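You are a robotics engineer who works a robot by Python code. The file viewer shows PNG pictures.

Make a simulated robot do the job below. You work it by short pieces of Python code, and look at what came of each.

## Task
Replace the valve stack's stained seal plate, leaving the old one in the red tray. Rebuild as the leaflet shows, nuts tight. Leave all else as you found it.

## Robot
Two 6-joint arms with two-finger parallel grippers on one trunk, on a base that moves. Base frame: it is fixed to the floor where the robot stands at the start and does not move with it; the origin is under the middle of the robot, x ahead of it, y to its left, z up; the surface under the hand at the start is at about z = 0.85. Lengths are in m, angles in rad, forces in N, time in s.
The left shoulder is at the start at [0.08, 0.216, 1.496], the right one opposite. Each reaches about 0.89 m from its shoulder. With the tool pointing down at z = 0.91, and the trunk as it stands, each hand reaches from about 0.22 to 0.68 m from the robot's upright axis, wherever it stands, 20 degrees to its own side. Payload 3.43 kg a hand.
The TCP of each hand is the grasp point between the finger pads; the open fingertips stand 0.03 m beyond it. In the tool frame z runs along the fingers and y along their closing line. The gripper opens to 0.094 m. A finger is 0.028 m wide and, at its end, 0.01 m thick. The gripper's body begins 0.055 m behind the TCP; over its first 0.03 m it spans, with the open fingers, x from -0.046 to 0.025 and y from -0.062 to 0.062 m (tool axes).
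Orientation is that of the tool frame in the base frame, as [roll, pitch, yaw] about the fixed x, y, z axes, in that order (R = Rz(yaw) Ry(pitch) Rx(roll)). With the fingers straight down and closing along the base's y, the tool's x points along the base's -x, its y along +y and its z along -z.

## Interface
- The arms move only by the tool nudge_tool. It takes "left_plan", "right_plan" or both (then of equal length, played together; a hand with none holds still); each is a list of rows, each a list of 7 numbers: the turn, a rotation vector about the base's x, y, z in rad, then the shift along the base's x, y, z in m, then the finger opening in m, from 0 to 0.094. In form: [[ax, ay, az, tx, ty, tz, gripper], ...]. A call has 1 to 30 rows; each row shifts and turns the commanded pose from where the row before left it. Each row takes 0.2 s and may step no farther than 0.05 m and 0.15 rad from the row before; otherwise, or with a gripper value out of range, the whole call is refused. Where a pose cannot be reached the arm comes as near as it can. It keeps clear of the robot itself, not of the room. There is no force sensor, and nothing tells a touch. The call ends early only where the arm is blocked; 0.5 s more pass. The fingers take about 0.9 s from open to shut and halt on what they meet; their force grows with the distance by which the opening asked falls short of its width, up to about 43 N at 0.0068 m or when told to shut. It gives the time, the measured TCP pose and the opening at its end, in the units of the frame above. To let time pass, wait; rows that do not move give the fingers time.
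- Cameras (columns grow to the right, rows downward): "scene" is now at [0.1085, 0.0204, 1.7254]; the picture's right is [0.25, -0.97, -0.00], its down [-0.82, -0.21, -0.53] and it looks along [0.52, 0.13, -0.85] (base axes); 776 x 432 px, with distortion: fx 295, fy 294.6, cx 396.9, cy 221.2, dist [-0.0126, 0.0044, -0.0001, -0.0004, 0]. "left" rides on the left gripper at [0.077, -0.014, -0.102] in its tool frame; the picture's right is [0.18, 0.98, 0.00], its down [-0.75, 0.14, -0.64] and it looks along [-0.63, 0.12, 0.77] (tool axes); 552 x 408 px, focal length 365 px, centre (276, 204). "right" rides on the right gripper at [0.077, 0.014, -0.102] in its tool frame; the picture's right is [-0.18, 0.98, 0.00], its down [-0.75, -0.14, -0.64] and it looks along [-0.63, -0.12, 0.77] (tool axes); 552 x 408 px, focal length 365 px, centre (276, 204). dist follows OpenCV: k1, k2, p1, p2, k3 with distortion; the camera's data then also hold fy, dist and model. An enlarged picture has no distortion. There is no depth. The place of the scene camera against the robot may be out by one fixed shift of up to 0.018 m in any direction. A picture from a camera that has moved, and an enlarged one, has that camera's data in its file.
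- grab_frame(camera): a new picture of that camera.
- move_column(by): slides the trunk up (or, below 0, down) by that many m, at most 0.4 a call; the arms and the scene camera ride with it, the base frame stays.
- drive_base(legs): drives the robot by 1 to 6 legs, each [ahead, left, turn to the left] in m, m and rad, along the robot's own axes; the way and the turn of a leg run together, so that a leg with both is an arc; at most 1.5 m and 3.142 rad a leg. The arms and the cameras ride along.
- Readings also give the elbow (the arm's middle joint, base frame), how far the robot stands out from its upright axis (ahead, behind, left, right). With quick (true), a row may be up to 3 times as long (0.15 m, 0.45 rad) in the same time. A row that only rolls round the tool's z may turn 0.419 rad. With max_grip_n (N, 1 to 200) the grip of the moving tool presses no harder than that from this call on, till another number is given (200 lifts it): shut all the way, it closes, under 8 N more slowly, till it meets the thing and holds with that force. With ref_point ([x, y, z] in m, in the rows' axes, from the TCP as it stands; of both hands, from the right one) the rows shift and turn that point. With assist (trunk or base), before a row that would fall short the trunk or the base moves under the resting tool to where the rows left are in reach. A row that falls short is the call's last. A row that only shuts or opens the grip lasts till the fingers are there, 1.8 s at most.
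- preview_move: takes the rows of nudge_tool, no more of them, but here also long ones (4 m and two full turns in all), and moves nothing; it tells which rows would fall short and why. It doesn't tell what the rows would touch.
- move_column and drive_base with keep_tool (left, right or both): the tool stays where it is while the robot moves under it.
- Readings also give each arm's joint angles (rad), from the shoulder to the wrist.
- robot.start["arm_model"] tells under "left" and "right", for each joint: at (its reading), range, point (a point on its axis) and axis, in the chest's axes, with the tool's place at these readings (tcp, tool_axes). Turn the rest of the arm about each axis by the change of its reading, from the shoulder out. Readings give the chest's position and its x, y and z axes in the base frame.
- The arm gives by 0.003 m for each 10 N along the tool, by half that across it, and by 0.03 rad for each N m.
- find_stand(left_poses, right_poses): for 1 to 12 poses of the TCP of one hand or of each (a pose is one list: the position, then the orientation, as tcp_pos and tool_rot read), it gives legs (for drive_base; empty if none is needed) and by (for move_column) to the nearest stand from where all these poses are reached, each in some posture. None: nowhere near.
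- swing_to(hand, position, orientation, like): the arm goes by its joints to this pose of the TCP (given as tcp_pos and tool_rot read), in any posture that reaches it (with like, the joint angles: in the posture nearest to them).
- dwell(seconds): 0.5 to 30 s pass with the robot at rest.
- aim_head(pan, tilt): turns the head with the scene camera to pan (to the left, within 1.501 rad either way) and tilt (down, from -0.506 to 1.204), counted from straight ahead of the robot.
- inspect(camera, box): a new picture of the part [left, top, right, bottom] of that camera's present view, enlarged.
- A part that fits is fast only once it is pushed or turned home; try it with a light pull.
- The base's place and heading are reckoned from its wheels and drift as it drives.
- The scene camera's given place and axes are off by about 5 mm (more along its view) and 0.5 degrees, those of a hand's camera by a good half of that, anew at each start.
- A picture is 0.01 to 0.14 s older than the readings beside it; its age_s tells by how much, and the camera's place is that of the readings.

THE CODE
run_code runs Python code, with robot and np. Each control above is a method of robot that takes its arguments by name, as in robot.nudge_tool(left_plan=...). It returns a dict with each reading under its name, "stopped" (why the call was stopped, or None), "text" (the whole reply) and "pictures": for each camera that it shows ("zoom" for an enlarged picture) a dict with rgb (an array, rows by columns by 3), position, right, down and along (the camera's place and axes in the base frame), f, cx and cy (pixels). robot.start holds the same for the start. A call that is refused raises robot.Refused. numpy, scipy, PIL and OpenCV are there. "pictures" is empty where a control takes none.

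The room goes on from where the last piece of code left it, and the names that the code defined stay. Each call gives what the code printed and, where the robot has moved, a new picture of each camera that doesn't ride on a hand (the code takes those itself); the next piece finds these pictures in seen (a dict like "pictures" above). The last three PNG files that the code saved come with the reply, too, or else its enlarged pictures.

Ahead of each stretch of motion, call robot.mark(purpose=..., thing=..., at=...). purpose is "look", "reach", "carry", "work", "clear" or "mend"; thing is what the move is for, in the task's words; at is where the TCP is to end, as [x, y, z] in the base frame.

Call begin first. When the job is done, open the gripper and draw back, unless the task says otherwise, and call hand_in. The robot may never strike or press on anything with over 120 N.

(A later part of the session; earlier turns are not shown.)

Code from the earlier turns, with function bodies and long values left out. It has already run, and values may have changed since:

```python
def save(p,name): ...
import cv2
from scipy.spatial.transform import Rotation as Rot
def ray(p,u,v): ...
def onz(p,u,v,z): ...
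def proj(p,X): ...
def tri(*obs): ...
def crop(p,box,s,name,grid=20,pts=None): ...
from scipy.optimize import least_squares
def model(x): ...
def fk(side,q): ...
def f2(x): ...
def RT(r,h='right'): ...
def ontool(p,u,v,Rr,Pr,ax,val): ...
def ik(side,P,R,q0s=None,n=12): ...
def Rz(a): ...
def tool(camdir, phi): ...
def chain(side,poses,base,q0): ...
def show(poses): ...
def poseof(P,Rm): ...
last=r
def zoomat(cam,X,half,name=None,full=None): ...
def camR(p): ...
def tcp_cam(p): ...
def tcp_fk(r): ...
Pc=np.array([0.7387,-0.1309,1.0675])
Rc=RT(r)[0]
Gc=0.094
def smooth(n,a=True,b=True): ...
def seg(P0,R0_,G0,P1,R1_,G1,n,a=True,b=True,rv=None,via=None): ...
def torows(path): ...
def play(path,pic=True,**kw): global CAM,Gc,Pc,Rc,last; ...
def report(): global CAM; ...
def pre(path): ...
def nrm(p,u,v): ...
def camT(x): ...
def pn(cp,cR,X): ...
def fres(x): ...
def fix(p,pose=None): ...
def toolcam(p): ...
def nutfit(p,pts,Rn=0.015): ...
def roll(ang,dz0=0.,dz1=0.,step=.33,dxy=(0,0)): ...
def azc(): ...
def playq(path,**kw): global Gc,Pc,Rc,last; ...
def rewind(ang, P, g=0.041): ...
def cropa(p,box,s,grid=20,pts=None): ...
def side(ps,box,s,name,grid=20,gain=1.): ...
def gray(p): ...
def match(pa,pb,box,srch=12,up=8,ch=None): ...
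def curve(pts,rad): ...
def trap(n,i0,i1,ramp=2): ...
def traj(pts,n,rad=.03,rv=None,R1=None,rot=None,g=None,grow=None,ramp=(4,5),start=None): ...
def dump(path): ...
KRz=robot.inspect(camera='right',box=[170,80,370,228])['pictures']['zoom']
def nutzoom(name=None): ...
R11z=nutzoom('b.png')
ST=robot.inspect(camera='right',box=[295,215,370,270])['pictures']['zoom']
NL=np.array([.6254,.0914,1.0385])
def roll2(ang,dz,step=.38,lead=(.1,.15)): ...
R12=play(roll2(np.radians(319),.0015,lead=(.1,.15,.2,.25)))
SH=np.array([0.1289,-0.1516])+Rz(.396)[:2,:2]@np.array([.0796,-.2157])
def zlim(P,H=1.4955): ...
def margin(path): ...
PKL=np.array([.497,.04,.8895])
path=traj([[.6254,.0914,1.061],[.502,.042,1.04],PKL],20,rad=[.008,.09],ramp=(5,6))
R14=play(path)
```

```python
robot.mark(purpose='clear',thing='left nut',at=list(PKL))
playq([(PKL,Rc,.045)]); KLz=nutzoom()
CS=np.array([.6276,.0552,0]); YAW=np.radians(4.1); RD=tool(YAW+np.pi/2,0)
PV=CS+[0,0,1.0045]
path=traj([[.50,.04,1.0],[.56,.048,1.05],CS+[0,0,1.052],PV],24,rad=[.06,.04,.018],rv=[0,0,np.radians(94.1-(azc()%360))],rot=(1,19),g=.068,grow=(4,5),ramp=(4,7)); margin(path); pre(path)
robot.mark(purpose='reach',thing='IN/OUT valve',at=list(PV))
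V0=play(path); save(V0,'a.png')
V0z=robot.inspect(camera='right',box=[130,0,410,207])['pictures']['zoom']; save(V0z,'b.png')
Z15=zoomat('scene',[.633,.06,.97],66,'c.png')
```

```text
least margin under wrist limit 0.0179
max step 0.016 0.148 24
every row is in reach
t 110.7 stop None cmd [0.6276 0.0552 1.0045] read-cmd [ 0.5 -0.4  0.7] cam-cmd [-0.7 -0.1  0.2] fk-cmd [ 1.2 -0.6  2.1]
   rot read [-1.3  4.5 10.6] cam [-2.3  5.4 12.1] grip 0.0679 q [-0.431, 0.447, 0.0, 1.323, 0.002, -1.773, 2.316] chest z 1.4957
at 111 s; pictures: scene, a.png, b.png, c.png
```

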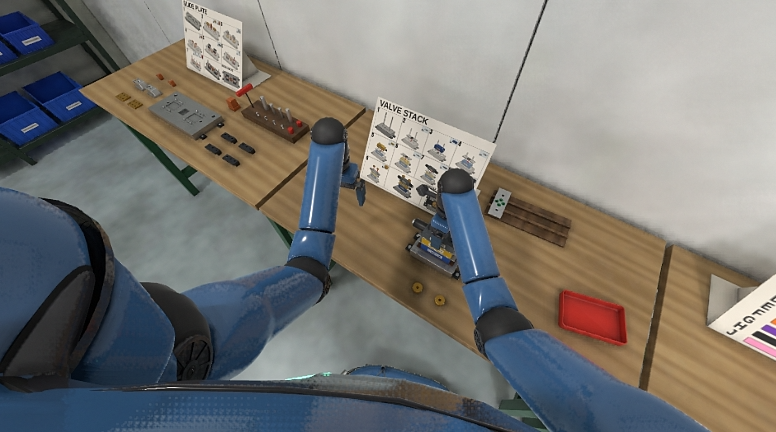

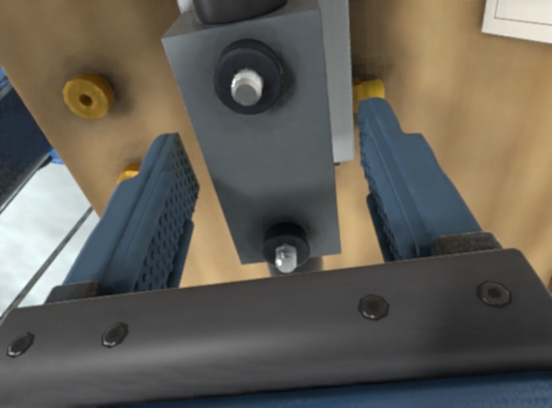

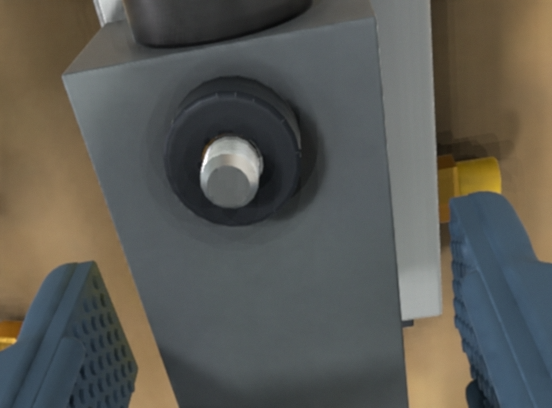

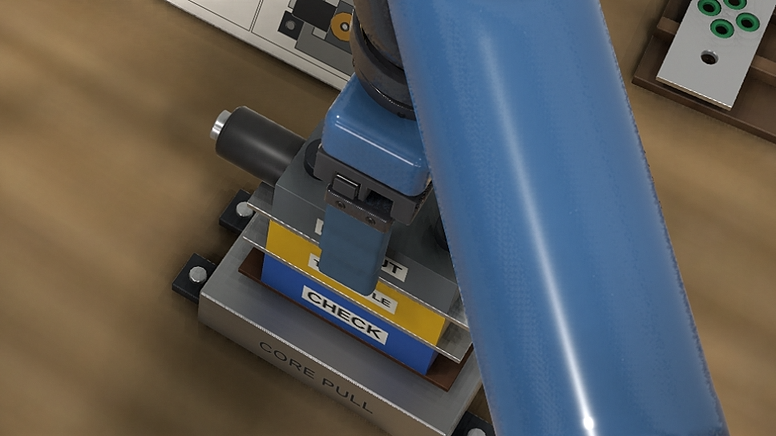

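```python
V0f=robot.inspect(camera='right',box=[220,190,360,293])['pictures']['zoom']; save(V0f,'a.png')
def rectfit(obs,guess):
    # obs: (pic, u, v, local xyz) ; pose of the part in the tool frame (x,y,z,yaw), level
    def res(x):
        R_=Rz(x[3]); return np.concatenate([(proj(toolcam(p),x[:3]+R_@np.array(L))-[u,v])*365/p['f'] for p,u,v,L in obs])
    s=least_squares(res,guess); return s.x,s.fun.round(1)
t=toolcam
for z in (.012,.013,.014):
    c=[onz(t(V0z),62,75,z),onz(t(V0z),375,17,z),onz(t(V0),241,264,z),onz(t(V0),341,254,z)]; print(z,np.array(c)[:,:2].ravel())
for z in (-.003,-.004,-.005): print(z,onz(t(V0z),228.5,186,z),onz(t(V0),287,265,z))
```

```text
0.012 [ 0.0515 -0.0223  0.0508  0.0233 -0.0476 -0.0235 -0.0492  0.022 ]
0.013 [ 0.0513 -0.0226  0.0506  0.0233 -0.0487 -0.0239 -0.0503  0.022 ]
0.014 [ 0.0511 -0.0229  0.0504  0.0234 -0.0498 -0.0242 -0.0514  0.0221]
-0.003 [ 0.0368  0.     -0.003 ] [-0.0348 -0.0004 -0.003 ]
-0.004 [ 0.0372  0.0002 -0.004 ] [-0.0337 -0.0003 -0.004 ]
-0.005 [ 0.0376  0.0004 -0.005 ] [-0.0325 -0.0001 -0.005 ]
at 111 s; pictures: a.png
```

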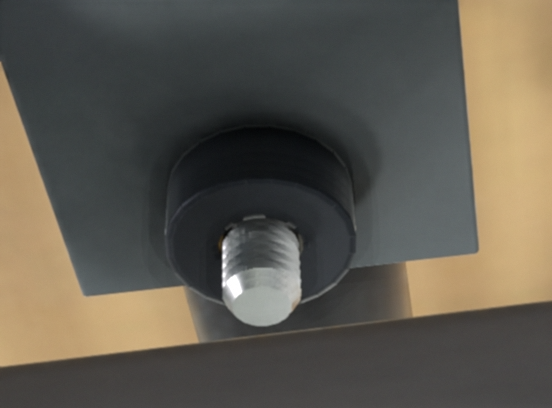

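```python
RD=Rz(-.008)@RD; PV=PV+[-.0003,.0005,0]
playq([(PV,RD,.056),(PV,RD,0.)]); V1=report()
BOX=[130,0,410,207]; BOXF=[220,190,360,293]
def zb(box,name=None):
    z=robot.inspect(camera='right',box=box)['pictures']['zoom']
    if name: save(z,name)
    return z
V1z=zb(BOX); V1f=zb(BOXF)
robot.mark(purpose='carry',thing='IN/OUT valve with spacers',at=list(PV+[0,0,.057]))
V2=play(traj([PV+[0,0,.057]],11,ramp=(4,3))); save(V2,'a.png'); V2z=zb(BOX,'b.png'); V2f=zb(BOXF)
Z16=zoomat('scene',[.633,.06,.99],66,'c.png')
```

```text
t 112.0 stop None cmd [0.6273 0.0557 1.0045] read-cmd [-0.1  0.1  0.9] cam-cmd [0.5 0.8 0.5] fk-cmd [-0.2 -0.6  1.1]
   rot read [-2.2  3.4 10.6] cam [-2.   4.6 11.5] grip 0.0459 q [-0.435, 0.445, 0.0, 1.323, 0.0, -1.772, 2.328] chest z 1.4957
t 114.4 stop None cmd [0.6273 0.0557 1.0615] read-cmd [-1.2 -1.1  0.4] cam-cmd [-0.4  0.4  0. ] fk-cmd [-1.2  0.3  0.6]
   rot read [-2.2  3.4 10.6] cam [-2.8  3.6 10.5] grip 0.0459 q [-0.435, 0.471, 0.0, 1.463, 0.0, -1.937, 2.328] chest z 1.4952
at 114 s; pictures: scene, a.png, b.png, c.png
```

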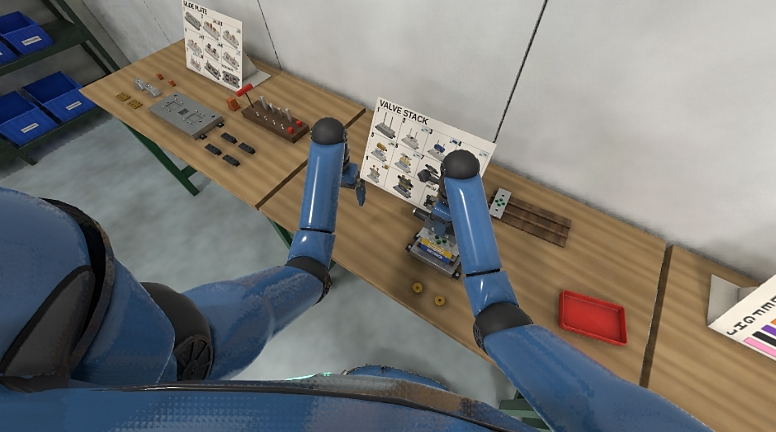

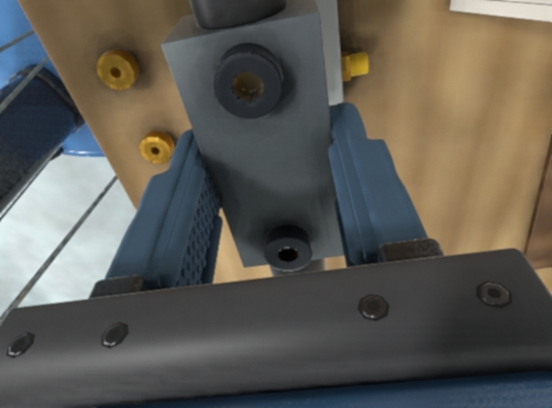

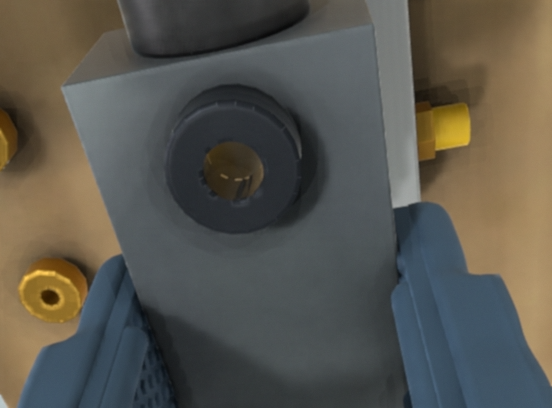

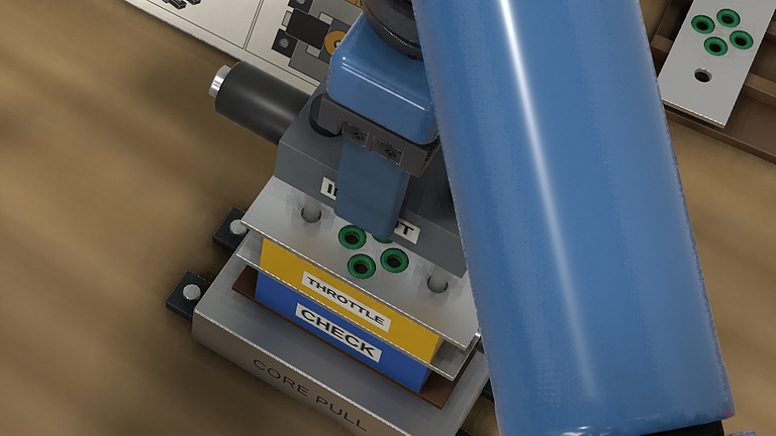

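```python
print('near V0->V1',match(V0z,V1z,(45,55,100,110),20),'V1->V2',match(V1z,V2z,(160,85,310,130),20),'far',match(V1f,V2f,(150,120,370,215),25))
HV=Pc.copy(); KV=np.array([.54,-.19,.894])
path=traj([[.58,.04,1.059],[.545,-.09,1.015],[.54,-.19,.975],KV],27,rad=[.03,.05,.05],ramp=(5,8)); margin(path); pre(path)
robot.mark(purpose='carry',thing='IN/OUT valve with spacers',at=list(KV))
V3=play(path); save(V3,'a.png'); V3z=zb(BOX,'b.png'); V3f=zb(BOXF)
print(match(V2z,V3z,(160,85,310,235),20),match(V2f,V3f,(150,120,370,300),25))
Z17=zoomat('scene',[.633,.06,.95],66,'c.png')
```

```text
near V0->V1 (-0.5, 10.88, 0.99) V1->V2 (0.62, -0.62, 1.0) far (-0.5, 0.25, 0.99)
least margin under wrist limit 0.0033
max step 0.018 0.0 27
every row is in reach
t 120.0 stop None cmd [ 0.54  -0.19   0.894] read-cmd [-1.2 -1.4  0.9] cam-cmd [ 0.2 -0.   1.1] fk-cmd [-1.2 -0.5  0.8]
   rot read [-2.2  3.4 10.6] cam [-3.9  4.2 10.1] grip 0.0459 q [-0.07, -0.19, 0.0, 1.775, 0.0, -1.59, 1.963] chest z 1.4952
(0.12, 0.0, 0.97) (0.88, 0.12, 0.78)
at 120 s; pictures: scene, a.png, b.png, c.png
```

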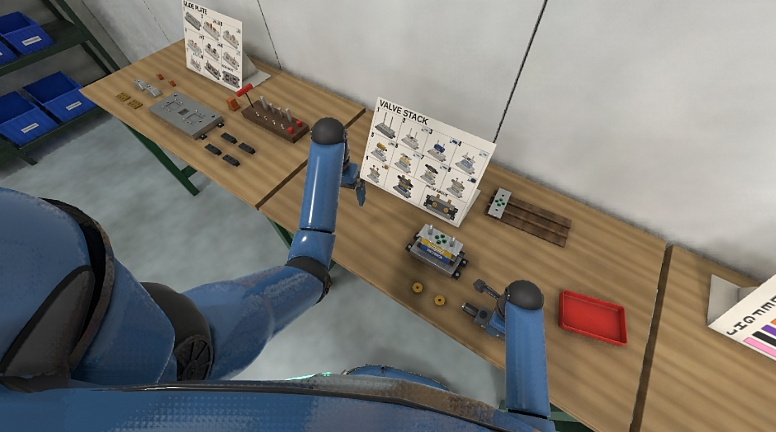

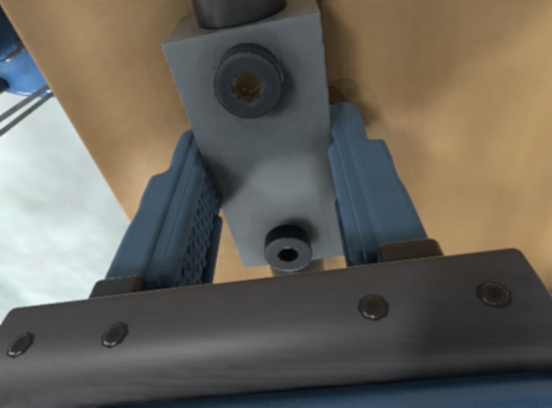

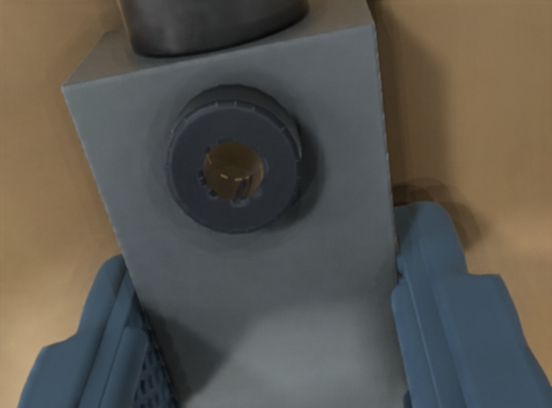

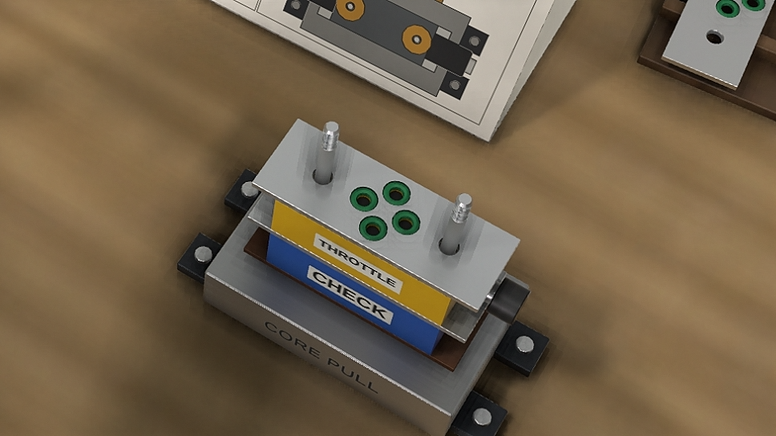

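```python
robot.mark(purpose='clear',thing='IN/OUT valve',at=list(KV))
playq([(KV,RD,.068)]); V4=report(); V4z=zb(BOX); V4f=zb(BOXF)
print('after release',match(V3z,V4z,(160,85,310,235),25),match(V3f,V4f,(150,120,370,300),30))
PY=np.array([.6273,.0555,.9725])
path=traj([[.54,-.19,.965],[.632,-.05,1.008],[.6273,.0555,1.008],PY],19,rad=[.045,.05,.025],ramp=(3,6)); margin(path); pre(path)
robot.mark(purpose='reach',thing='THROTTLE block with its plate',at=list(PY))
Y0=play(path); save(Y0,'a.png'); Y0z=zb(BOX,'b.png'); Y0f=zb(BOXF,'c.png')
```

```text
t 120.8 stop None cmd [ 0.54  -0.19   0.894] read-cmd [-1.3  1.   0.9] cam-cmd [-0.4  0.1  1.5] fk-cmd [-0.7  0.4  0.7]
   rot read [-2.1  1.5 10.6] cam [-3.5  4.3  9.9] grip 0.0677 q [-0.073, -0.188, 0.0, 1.773, 0.0, -1.588, 1.967] chest z 1.495
after release (0.88, 0.88, 0.98) (0.0, -3.88, 1.0)
least margin under wrist limit 0.0426
max step 0.025 0.0 19
every row is in reach
t 125.0 stop None cmd [0.6273 0.0555 0.9725] read-cmd [-1.3 -0.5  1.6] cam-cmd [ 1.1 -1.4  2. ] fk-cmd [-0.8 -0.1  1.1]
   rot read [-2.2  3.4 10.6] cam [-2.9  4.5  9.6] grip 0.0677 q [-0.433, 0.442, 0.0, 1.23, 0.002, -1.676, 2.327] chest z 1.4949
at 125 s; pictures: scene, a.png, b.png, c.png
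```

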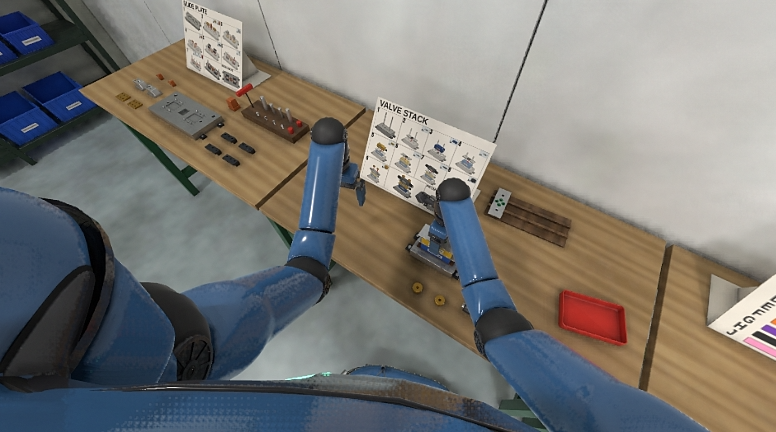

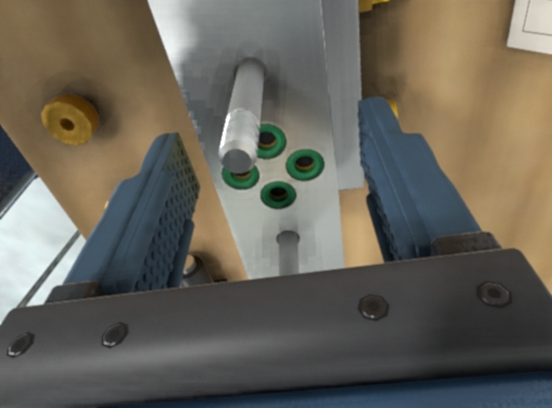

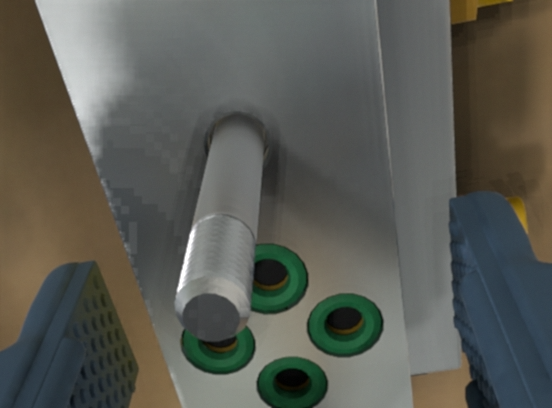

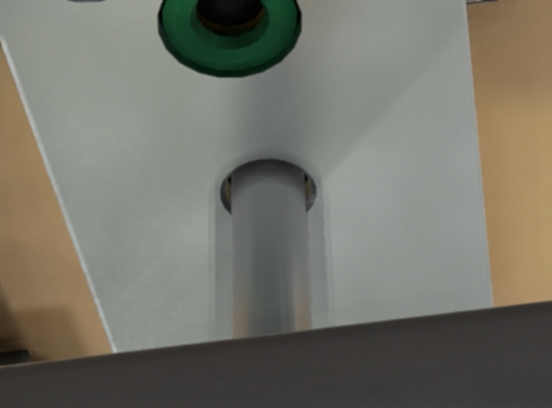

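```python
for z in (.013,.014): print(z,onz(t(Y0z),237.5,141,z),onz(t(Y0f),268.5,192,z),'edges',onz(t(Y0z),36,0,z),onz(t(Y0z),377,0,z),onz(t(Y0f),113,352,z),onz(t(Y0f),492,305,z))
print(onz(t(Y0z),210,317,-.0338))
```

```text
0.013 [0.0372 0.0005 0.013 ] [-0.0362  0.0002  0.013 ] edges [ 0.0612 -0.0224  0.013 ] [0.0526 0.0238 0.013 ] [-0.06   -0.0229  0.013 ] [-0.0596  0.0231  0.013 ]
0.014 [0.0368 0.0004 0.014 ] [-0.0372  0.0001  0.014 ] edges [ 0.0611 -0.0228  0.014 ] [0.0524 0.0239 0.014 ] [-0.0612 -0.0232  0.014 ] [-0.0608  0.0232  0.014 ]
[ 0.0355 -0.0003 -0.0338]
at 125 s; pictures: none, as the robot has not moved
```

```python
Y1=play([(PY,RD,0.)]); Y1z=zb(BOX); Y1f=zb(BOXF)
HY=PY+[0,0,.093]
robot.mark(purpose='carry',thing='THROTTLE block with its plate',at=list(HY))
Y2=play(traj([HY],14,ramp=(4,3))); save(Y2,'a.png'); Y2z=zb(BOX,'b.png'); Y2f=zb(BOXF)
Z18=zoomat('scene',[.633,.06,.97],66,'c.png')
print(match(Y0z,Y1z,(295,285,395,365),25),match(Y1z,Y2z,(295,285,385,365),25))
```

```text
t 126.2 stop None cmd [0.6273 0.0555 0.9725] read-cmd [-1.2 -0.6  1.1] cam-cmd [ 0.5 -0.7  0.8] fk-cmd [-0.5  0.1  1.2]
   rot read [-4.4  5.3 10.6] cam [-3.7  5.1  8.7] grip 0.0456 q [-0.433, 0.443, 0.0, 1.229, 0.002, -1.676, 2.327] chest z 1.4949
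t 129.4 stop None cmd [0.6273 0.0555 1.0655] read-cmd [-0.5 -1.   0.8] cam-cmd [-0.9 -0.3  0.6] fk-cmd [-1.4 -1.   1.2]
   rot read [-4.4  5.3 10.6] cam [-5.3  5.9  8.8] grip 0.0456 q [-0.433, 0.476, 0.0, 1.47, 0.002, -1.951, 2.327] chest z 1.495
(-1.38, 1.88, 0.94) (0.0, -0.12, 0.99)
at 129 s; pictures: scene, a.png, b.png, c.png
```

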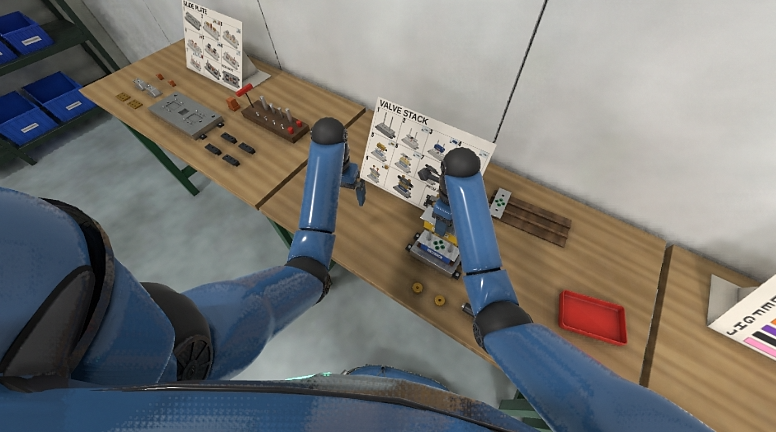

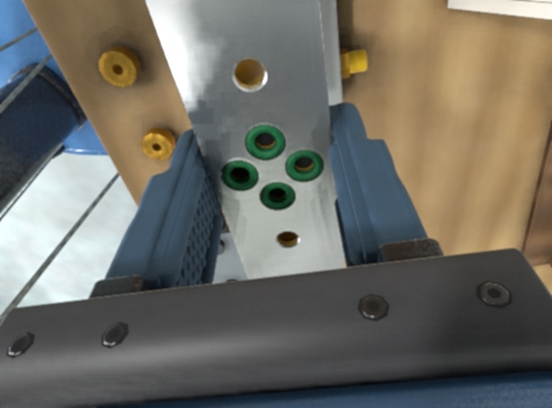

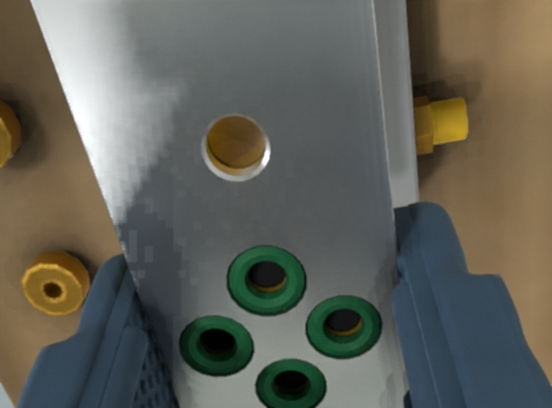

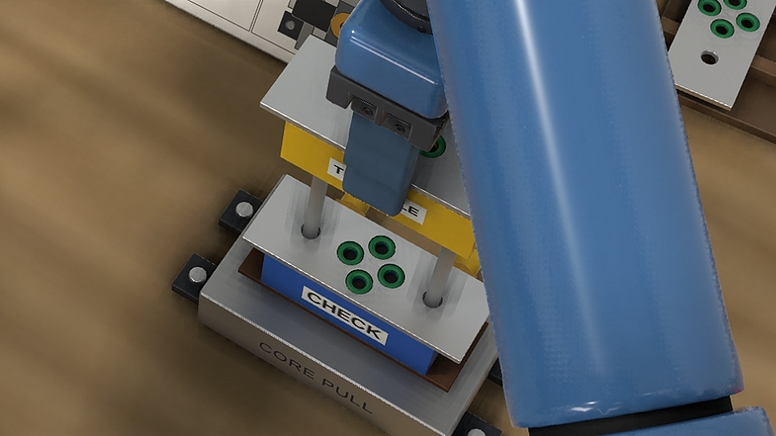

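```python
KY=np.array([.637,-.20,.898])
path=traj([[.68,.04,1.064],[.68,-.07,1.04],[.637,-.20,.975],KY],25,rad=[.03,.05,.05],ramp=(4,7)); margin(path); pre(path)
robot.mark(purpose='carry',thing='THROTTLE block with its plate',at=list(KY))
Y3=play(path); save(Y3,'a.png'); Y3z=zb(BOX); Y3f=zb(BOXF)
print(match(Y2z,Y3z,(295,285,385,365),25))
Z19=zoomat('scene',[.633,.06,.94],66,'c.png')
print(last['text'])
```

```text
least margin under wrist limit 0.0247
max step 0.02 0.0 25
every row is in reach
t 134.6 stop None cmd [ 0.637 -0.2    0.898] read-cmd [-0.9 -0.3  2.2] cam-cmd [ 1.4 -0.8  1.1] fk-cmd [-1.2 -1.8  0.9]
   rot read [-2.4  5.4 10.6] cam [-4.4  6.3  9.6] grip 0.0456 q [0.072, 0.049, 0.0, 1.541, -0.002, -1.597, 1.822] chest z 1.495
(0.0, -0.12, 0.97)
clock: 134.6
left_tcp_pos: [0.531, 0.3306, 1.0676]
left_tool_rot: [3.141, -0.001, -2.746]
left_grip_width: 0.0942
left_joint angles: [0.154, 0.412, 0.0, 1.578, 0.0, -1.99, -0.154]
left_elbow: [0.2697, 0.1723, 1.1769]
right_tcp_pos: [0.6361, -0.2003, 0.9002]
right_tool_rot: [-3.136, 0.002, 1.645]
right_grip_width: 0.0456
right_joint angles: [0.072, 0.049, 0.0, 1.541, -0.002, -1.597, 1.822]
right_elbow: [0.3354, -0.3021, 1.1357]
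right joints allow a turn about the tool's z of: [1.047, -4.712]
trunk travel left (down, up): [-0.827, 0.013]
robot x, y, heading: [0.1293, -0.1555, 0.396]
stands out: [0.605, 0.384, 0.353, 0.376]
chest position: [0.127, -0.1516, 1.495]
chest axes: [[0.9226, 0.3857, -0.0005], [-0.3857, 0.9226, 0.0002], [0.0006, 0.0, 1.0]]
head pan, tilt: [0.255, 1.009]
at 135 s; pictures: scene, a.png, c.png
```

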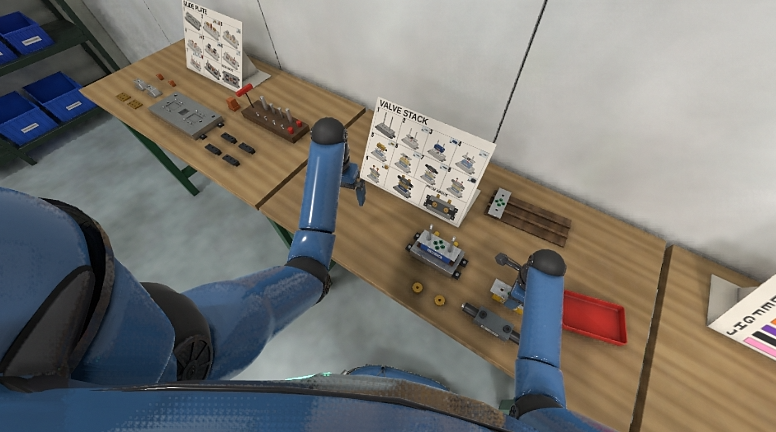

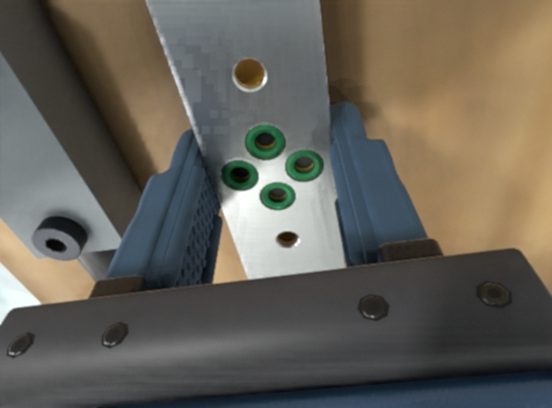

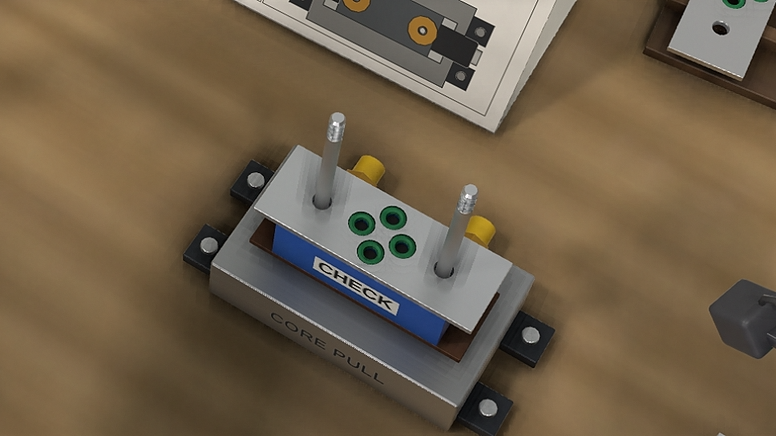

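```python
robot.mark(purpose='clear',thing='THROTTLE block',at=list(KY))
playq([(KY,RD,.068)]); Y4=report(); Y4z=zb(BOX); Y4f=zb(BOXF)
print('after release',match(Y3z,Y4z,(295,285,385,365),25))
E=np.array([-np.sin(YAW),np.cos(YAW),0]); A=np.array([np.cos(YAW),np.sin(YAW),0]); PHI=np.radians(55)
CS=np.array([.6273,.0555,0])
RTL=Rot.from_rotvec(A*PHI).as_matrix()@RD; print(RTL.round(3),tool(YAW+np.pi/2,PHI).round(3))
def TP(s,h): return CS-E*s+[0,0,h]
PB=TP(.017,.9245)
path=traj([[.637,-.2,.965],TP(.017+.075,.9245+.05),PB],20,rad=[.045,.04],R1=RTL,rot=(3,13),ramp=(3,7)); pre(path)
def qpath(path,q0,H=None):
    Rb=Rot.from_matrix(np.array(last['chest axes']).T).as_matrix(); o=np.array(last['chest position']); q=np.array(q0)
    if H: o[2]=H
    for P,Rm,g in path:
        e,q=ik('right',Rb.T@(P-o),Rb.T@Rm,q0s=[q])[0]; print(P.round(3),round(e,4),q.round(2))
    return q
qpath(path[::3]+path[-1:],last['right_joint angles'])
```

```text
t 135.6 stop None cmd [ 0.637 -0.2    0.898] read-cmd [ 0.6 -0.8  2. ] cam-cmd [-0.3  0.1  1.7] fk-cmd [ 0.1 -1.   2. ]
   rot read [-2.4  5.4 10.6] cam [-5.   5.6 10.1] grip 0.0675 q [0.073, 0.049, 0.0, 1.545, -0.002, -1.599, 1.82] chest z 1.4947
after release (0.12, -5.38, 0.97)
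[[-0.033  0.998 -0.059]
 [ 0.573  0.067  0.817]
 [ 0.819 -0.007 -0.574]] [[-0.041  0.997 -0.059]
 [ 0.572  0.071  0.817]
 [ 0.819  0.    -0.574]]
max step 0.021 0.12 20
every row is in reach
[ 0.637 -0.2    0.901] 0.0 [ 0.07  0.05  0.    1.55 -0.   -1.6   1.83]
[ 0.637 -0.193  0.948] 0.0 [ 0.08  0.04  0.    1.7   0.04 -1.74  1.83]
[ 0.636 -0.138  0.969] 0.0 [ 0.1   0.05  0.    1.72  0.35 -1.68  1.86]
[ 0.635 -0.077  0.972] 0.0 [ 0.11  0.05  0.    1.61  0.7  -1.5   1.8 ]
[ 0.632 -0.017  0.961] 0.0 [ 0.04  0.09  0.    1.41  0.96 -1.3   1.69]
[0.63  0.023 0.935] 0.0 [-0.06  0.15  0.    1.25  0.98 -1.16  1.66]
[0.629 0.038 0.925] 0.0 [-0.09  0.18  0.    1.18  0.99 -1.11  1.64]
[0.629 0.039 0.924] 0.0 [-0.09  0.18  0.    1.18  0.99 -1.11  1.64]
at 136 s; pictures: scene, 192_zoom.png, 193_zoom.png
```

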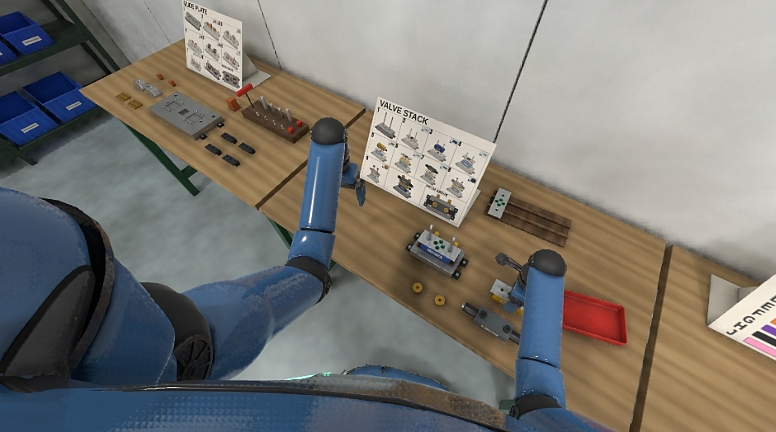

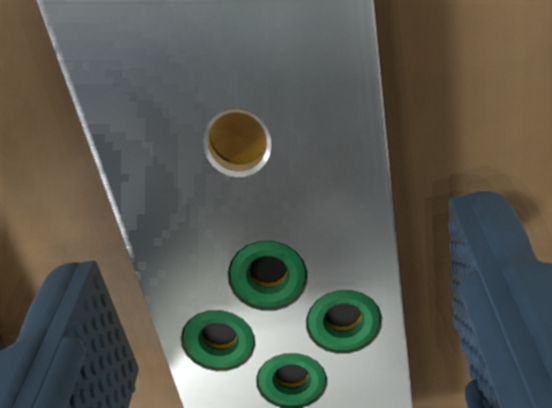

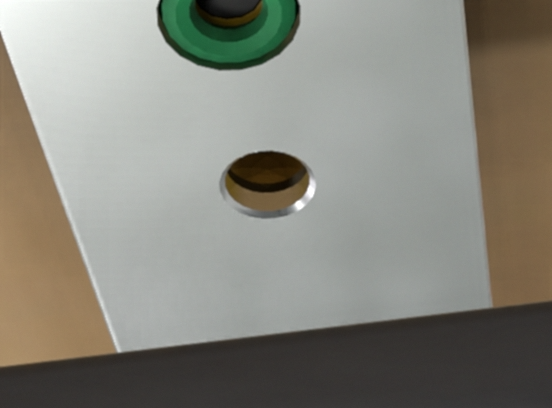

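```python
robot.mark(purpose='reach',thing='CHECK block with its plate',at=list(PB))
B0=play(path); save(B0,'a.png'); B0z=zb([130,20,410,227],'b.png')
Z20=zoomat('scene',[.633,.04,.95],75,'c.png')
```

```text
t 139.9 stop None cmd [0.6285 0.0385 0.9245] read-cmd [-0.6155 -0.4435  2.2   ] cam-cmd [-0.  -0.9  2.5] fk-cmd [-0.   0.4  2.4]
   rot read [-3.5 -5.3 10.4] cam [-5.3 -6.  11.8] grip 0.0675 q [-0.094, 0.18, 0.0, 1.189, 0.983, -1.119, 1.641] chest z 1.4946
at 140 s; pictures: scene, a.png, b.png, c.png
```

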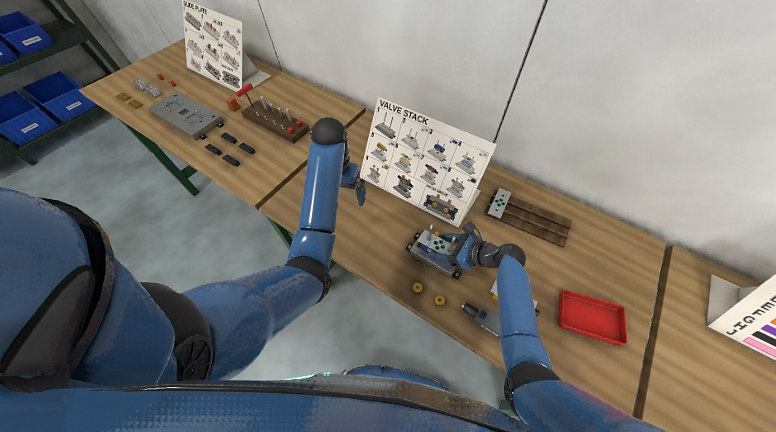

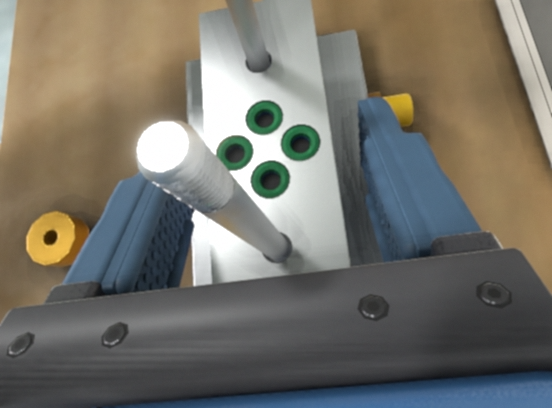

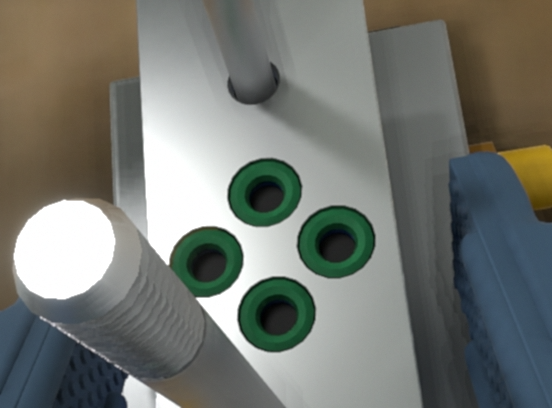

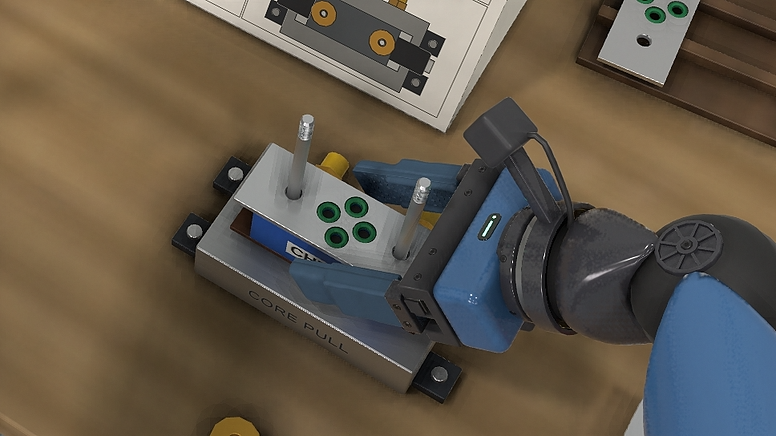

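```python
for uv in [(236,147.5),(266,280),(343.5,326.5),(216.5,346),(291,385)]: print(onz(t(Y2z),*uv,.0128))
print(onz(t(Y2f),268.5,193,.0128))
def rings(p,minA=120):
    im=np.asarray(p['rgb']).astype(int); m=((im[...,1]>im[...,0]+18)&(im[...,1]>im[...,2]+6)).astype('uint8')
    m=cv2.morphologyEx(m,cv2.MORPH_CLOSE,np.ones((3,3),'uint8'))
    cs,_=cv2.findContours(m,cv2.RETR_EXTERNAL,cv2.CHAIN_APPROX_NONE); out=[]
    for c in cs:
        if len(c)>12 and cv2.contourArea(c)>minA:
            (u,v),(a,b),an=cv2.fitEllipse(c); out.append((round(u,2),round(v,2),round(a,1),round(b,1),round(cv2.contourArea(c)/(np.pi*a*b/4),2)))
    return out
print(rings(Y2z)); print(rings(B0z))
for uv in [(254,82),(264.5,192),(336.5,241.5),(206,261),(276.5,314)]: print(onz(fix(B0z),*uv,.9242))
print(onz(fix(B0),277,248,.9242),'stud top',onz(fix(B0z),66,249,1.0077))
print('edges',[onz(fix(B0),*uv,.924) for uv in [(200,14),(350,264),(210,230)]],onz(fix(B0z),364,0,.924),onz(fix(B0z),139,0,.924),onz(fix(B0z),422,407,.924))
print(tcp_cam(B0))
```

```text
[0.0363 0.0001 0.0128]
[ 0.0124 -0.0001  0.0128]
[0.0001 0.0121 0.0128]
[ 0.0001 -0.0121  0.0128]
[-0.0118  0.      0.0128]
[-0.0362  0.0002  0.0128]
[(290.74, 384.24, 50.1, 68.1, 0.99), (216.68, 345.13, 58.5, 70.6, 1.0), (342.95, 326.3, 61.3, 73.3, 1.0), (265.89, 279.81, 68.2, 77.1, 1.0)]
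[(276.34, 314.16, 71.1, 75.4, 1.0), (207.41, 261.67, 64.5, 69.5, 0.99), (335.85, 241.82, 69.4, 75.1, 1.0), (264.44, 192.49, 64.3, 72.4, 1.0)]
[0.6244 0.0917 0.9242]
[0.626  0.0676 0.9242]
[0.6391 0.0563 0.9242]
[0.6147 0.0547 0.9242]
[0.6277 0.0433 0.9242]
[0.6294 0.0188 0.9242] stud top [0.6282 0.0202 1.0077]
edges [array([0.5998, 0.118 , 0.924 ]), array([0.6532, 0.0125, 0.924 ]), array([0.6058, 0.0263, 0.924 ])] [0.6469 0.1076 0.924 ] [0.6001 0.115  0.924 ] [0.6522 0.0249 0.924 ]
(array([0.6285, 0.0377, 0.927 ]), array([[-0.0447,  0.9969, -0.0648],
       [ 0.5765,  0.0787,  0.8133],
       [ 0.8159, -0.001 , -0.5783]]))
at 140 s; pictures: none, as the robot has not moved
```

```python
RTL=Rz(-.008)@RTL
playq([(PB,RTL,.058),(PB,RTL,0.)]); B1=report(); BOXT=[130,20,410,227]; B1z=zb(BOXT)
HB=PB+[0,0,.13]
robot.mark(purpose='carry',thing='CHECK block with its plate',at=list(HB))
B2=play(traj([HB],17,ramp=(5,3))); save(B2,'a.png'); B2z=zb(BOXT,'b.png')
print(rings(B1z),rings(B2z),sep='\n')
Z21=zoomat('scene',[.633,.04,.95],75,'c.png')
```

```text
t 141.6 stop None cmd [0.6285 0.0385 0.9245] read-cmd [-0.9155 -0.5435  1.7   ] cam-cmd [-0.3 -1.   2. ] fk-cmd [-0.6 -0.4  1.2]
   rot read [-4.5 -5.9  9.6] cam [-5.3 -5.5 13. ] grip 0.0501 q [-0.094, 0.176, 0.0, 1.19, 0.983, -1.112, 1.644] chest z 1.4947
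t 146.1 stop None cmd [0.6285 0.0385 1.0545] read-cmd [ 0.6845 -0.2435  0.6   ] cam-cmd [-0.2  0.7 -0.4] fk-cmd [-0.7 -0.2  0.5]
   rot read [ 0.5 -6.8  9.9] cam [ 0.6 -6.5 10.7] grip 0.0501 q [-0.094, 0.133, 0.0, 1.655, 0.869, -1.365, 1.995] chest z 1.4945
[(277.43, 312.92, 71.0, 75.6, 1.0), (209.0, 259.8, 65.5, 66.4, 0.98), (336.53, 239.95, 69.3, 75.4, 1.0), (264.52, 191.09, 64.5, 72.6, 1.0)]
[(277.49, 313.02, 71.5, 76.1, 1.0), (206.91, 261.0, 66.1, 72.8, 1.0), (336.47, 240.18, 69.6, 75.9, 1.0), (264.61, 191.48, 65.2, 72.9, 1.0)]
at 146 s; pictures: scene, a.png, b.png, c.png
```

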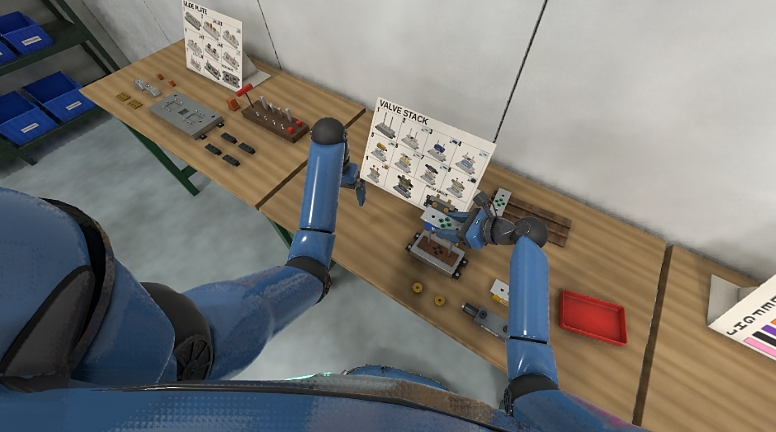

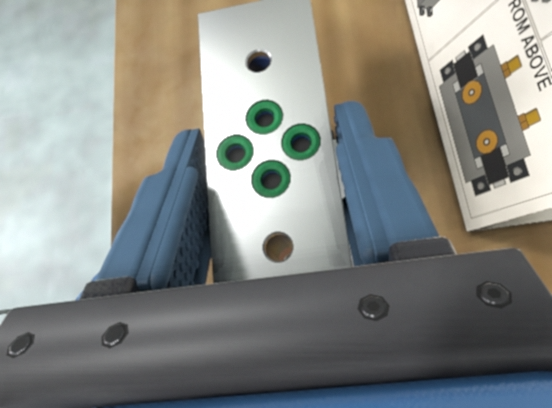

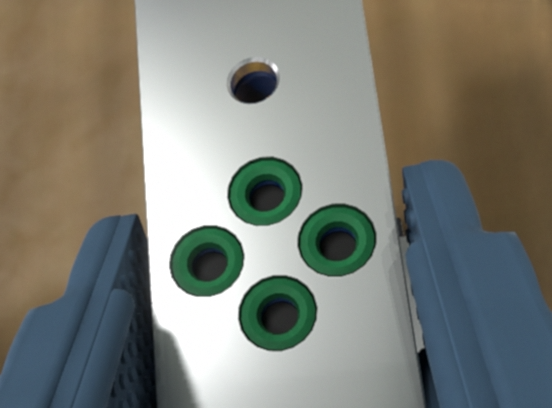

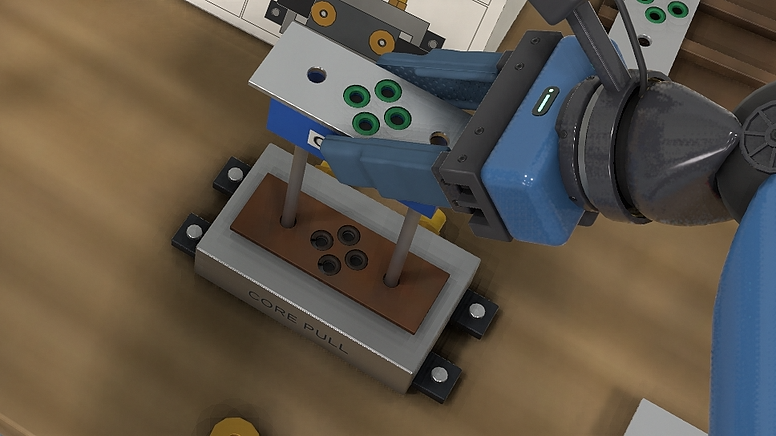

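```python
KB=np.array([.755,-.075,.886]); RKB=Rz(np.radians(75-94.1))@RTL
path=traj([[.70,-.012,1.052],[.755,-.075,1.0],KB],22,rad=[.04,.05],R1=RKB,rot=(2,15),ramp=(4,7)); pre(path); qpath(path[-1:],last['right_joint angles'])
robot.mark(purpose='carry',thing='CHECK block with its plate',at=list(KB))
B3=play(path); save(B3,'a.png'); B3z=zb(BOXT); print(rings(B3z))
Z22=zoomat('scene',[.633,.06,.93],66,'b.png'); Z23=zoomat('scene',[.73,-.12,.9],80,'c.png')
```

```text
max step 0.018 0.03 22
every row is in reach
[ 0.755 -0.075  0.886] 0.0 [ 0.21  0.35  0.    0.8   1.1  -0.97  1.45]
t 150.6 stop None cmd [ 0.755 -0.075  0.886] read-cmd [-2.1 -0.1  1.9] cam-cmd [-1.1  0.9  1.6] fk-cmd [-1.1  0.2  1.7]
   rot read [ 0.5 -2.4  6.8] cam [ 1.3 -3.2  8.2] grip 0.0501 q [0.206, 0.346, 0.0, 0.812, 1.096, -0.976, 1.452] chest z 1.4945
[(277.56, 313.42, 70.8, 76.2, 1.0), (206.8, 261.3, 66.5, 73.4, 1.0), (336.48, 240.89, 68.4, 75.8, 1.0), (264.74, 192.05, 64.9, 72.8, 1.0)]
at 151 s; pictures: scene, a.png, b.png, c.png
```

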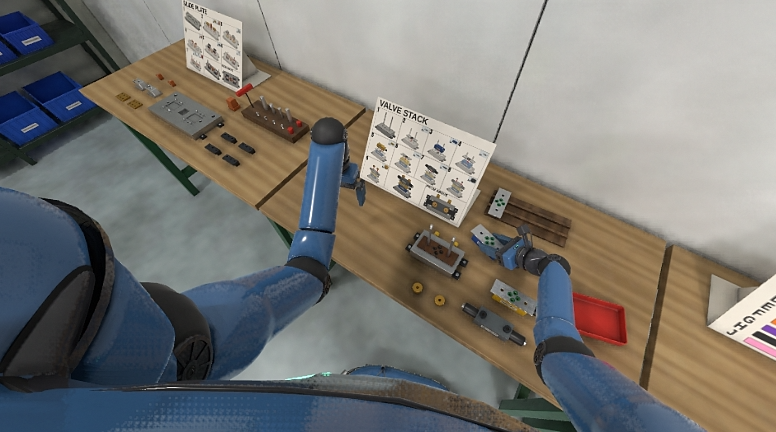

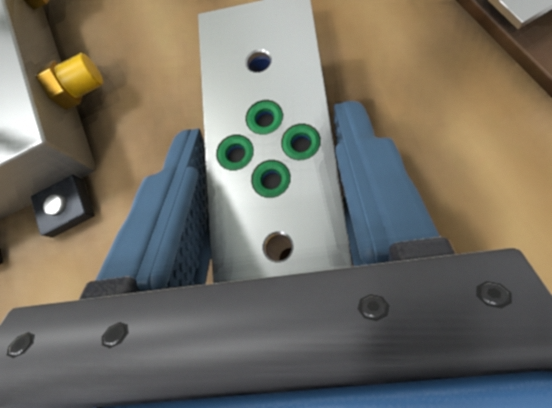

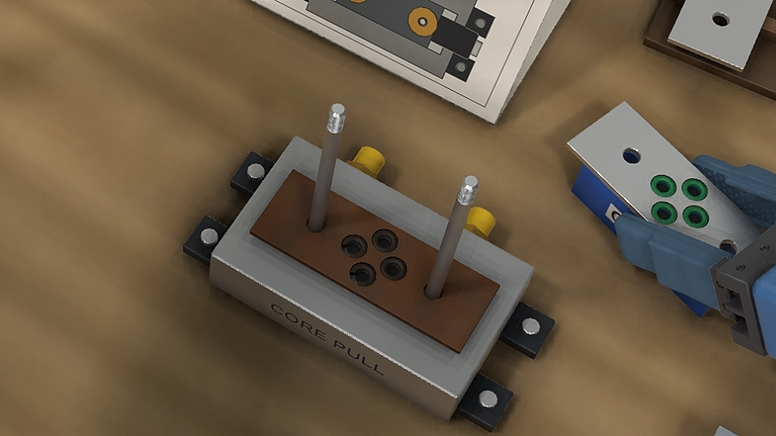

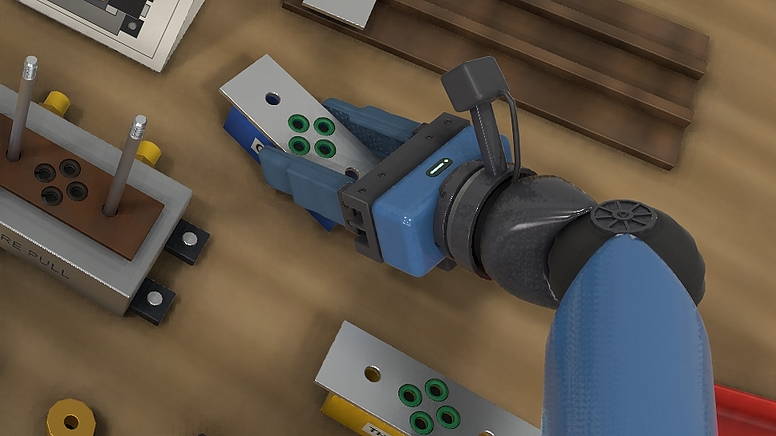

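```python
robot.mark(purpose='clear',thing='CHECK block',at=list(KB))
playq([(KB,RKB,.07)]); B4=report(); B4z=zb(BOXT); print(rings(B4z))
PO=TP(.0155,.9115)
path=traj([KB+[-.003,-.012,.065],TP(.11,.965),TP(.05,.945),PO],22,rad=[.03,.04,.03],R1=RTL,rot=(4,12),g=.06,grow=(6,7),ramp=(3,7)); pre(path)
robot.mark(purpose='reach',thing='stained seal plate',at=list(PO))
O0=play(path); save(O0,'a.png'); O0z=zb(BOXT,'b.png')
Z24=zoomat('scene',[.615,.05,.89],40,'c.png')
```

```text
t 151.4 stop None cmd [ 0.755 -0.075  0.886] read-cmd [-1.6  0.   1.6] cam-cmd [-0.6  1.1  1.3] fk-cmd [-1.4  0.2  0.7]
   rot read [ 1.3 -3.2  6. ] cam [ 1.3 -4.   8.1] grip 0.0703 q [0.206, 0.349, 0.0, 0.803, 1.1, -0.974, 1.449] chest z 1.4945
[(276.68, 313.59, 71.0, 76.4, 1.0), (205.93, 261.56, 66.5, 73.9, 1.0), (335.66, 240.8, 68.6, 75.9, 1.0), (263.78, 192.02, 65.0, 73.0, 1.0)]
max step 0.017 0.056 22
every row is in reach
t 156.1 stop None cmd [0.6284 0.04   0.9115] read-cmd [-0.5082 -2.4397  1.9   ] cam-cmd [ 0.5 -1.5  2.3] fk-cmd [-1.1 -1.2  2. ]
   rot read [ 1.3 -2.7  2.6] cam [ 1.7 -3.   4.3] grip 0.0604 q [-0.096, 0.188, 0.0, 1.127, 1.011, -1.079, 1.602] chest z 1.4955
at 156 s; pictures: scene, a.png, b.png, c.png
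```

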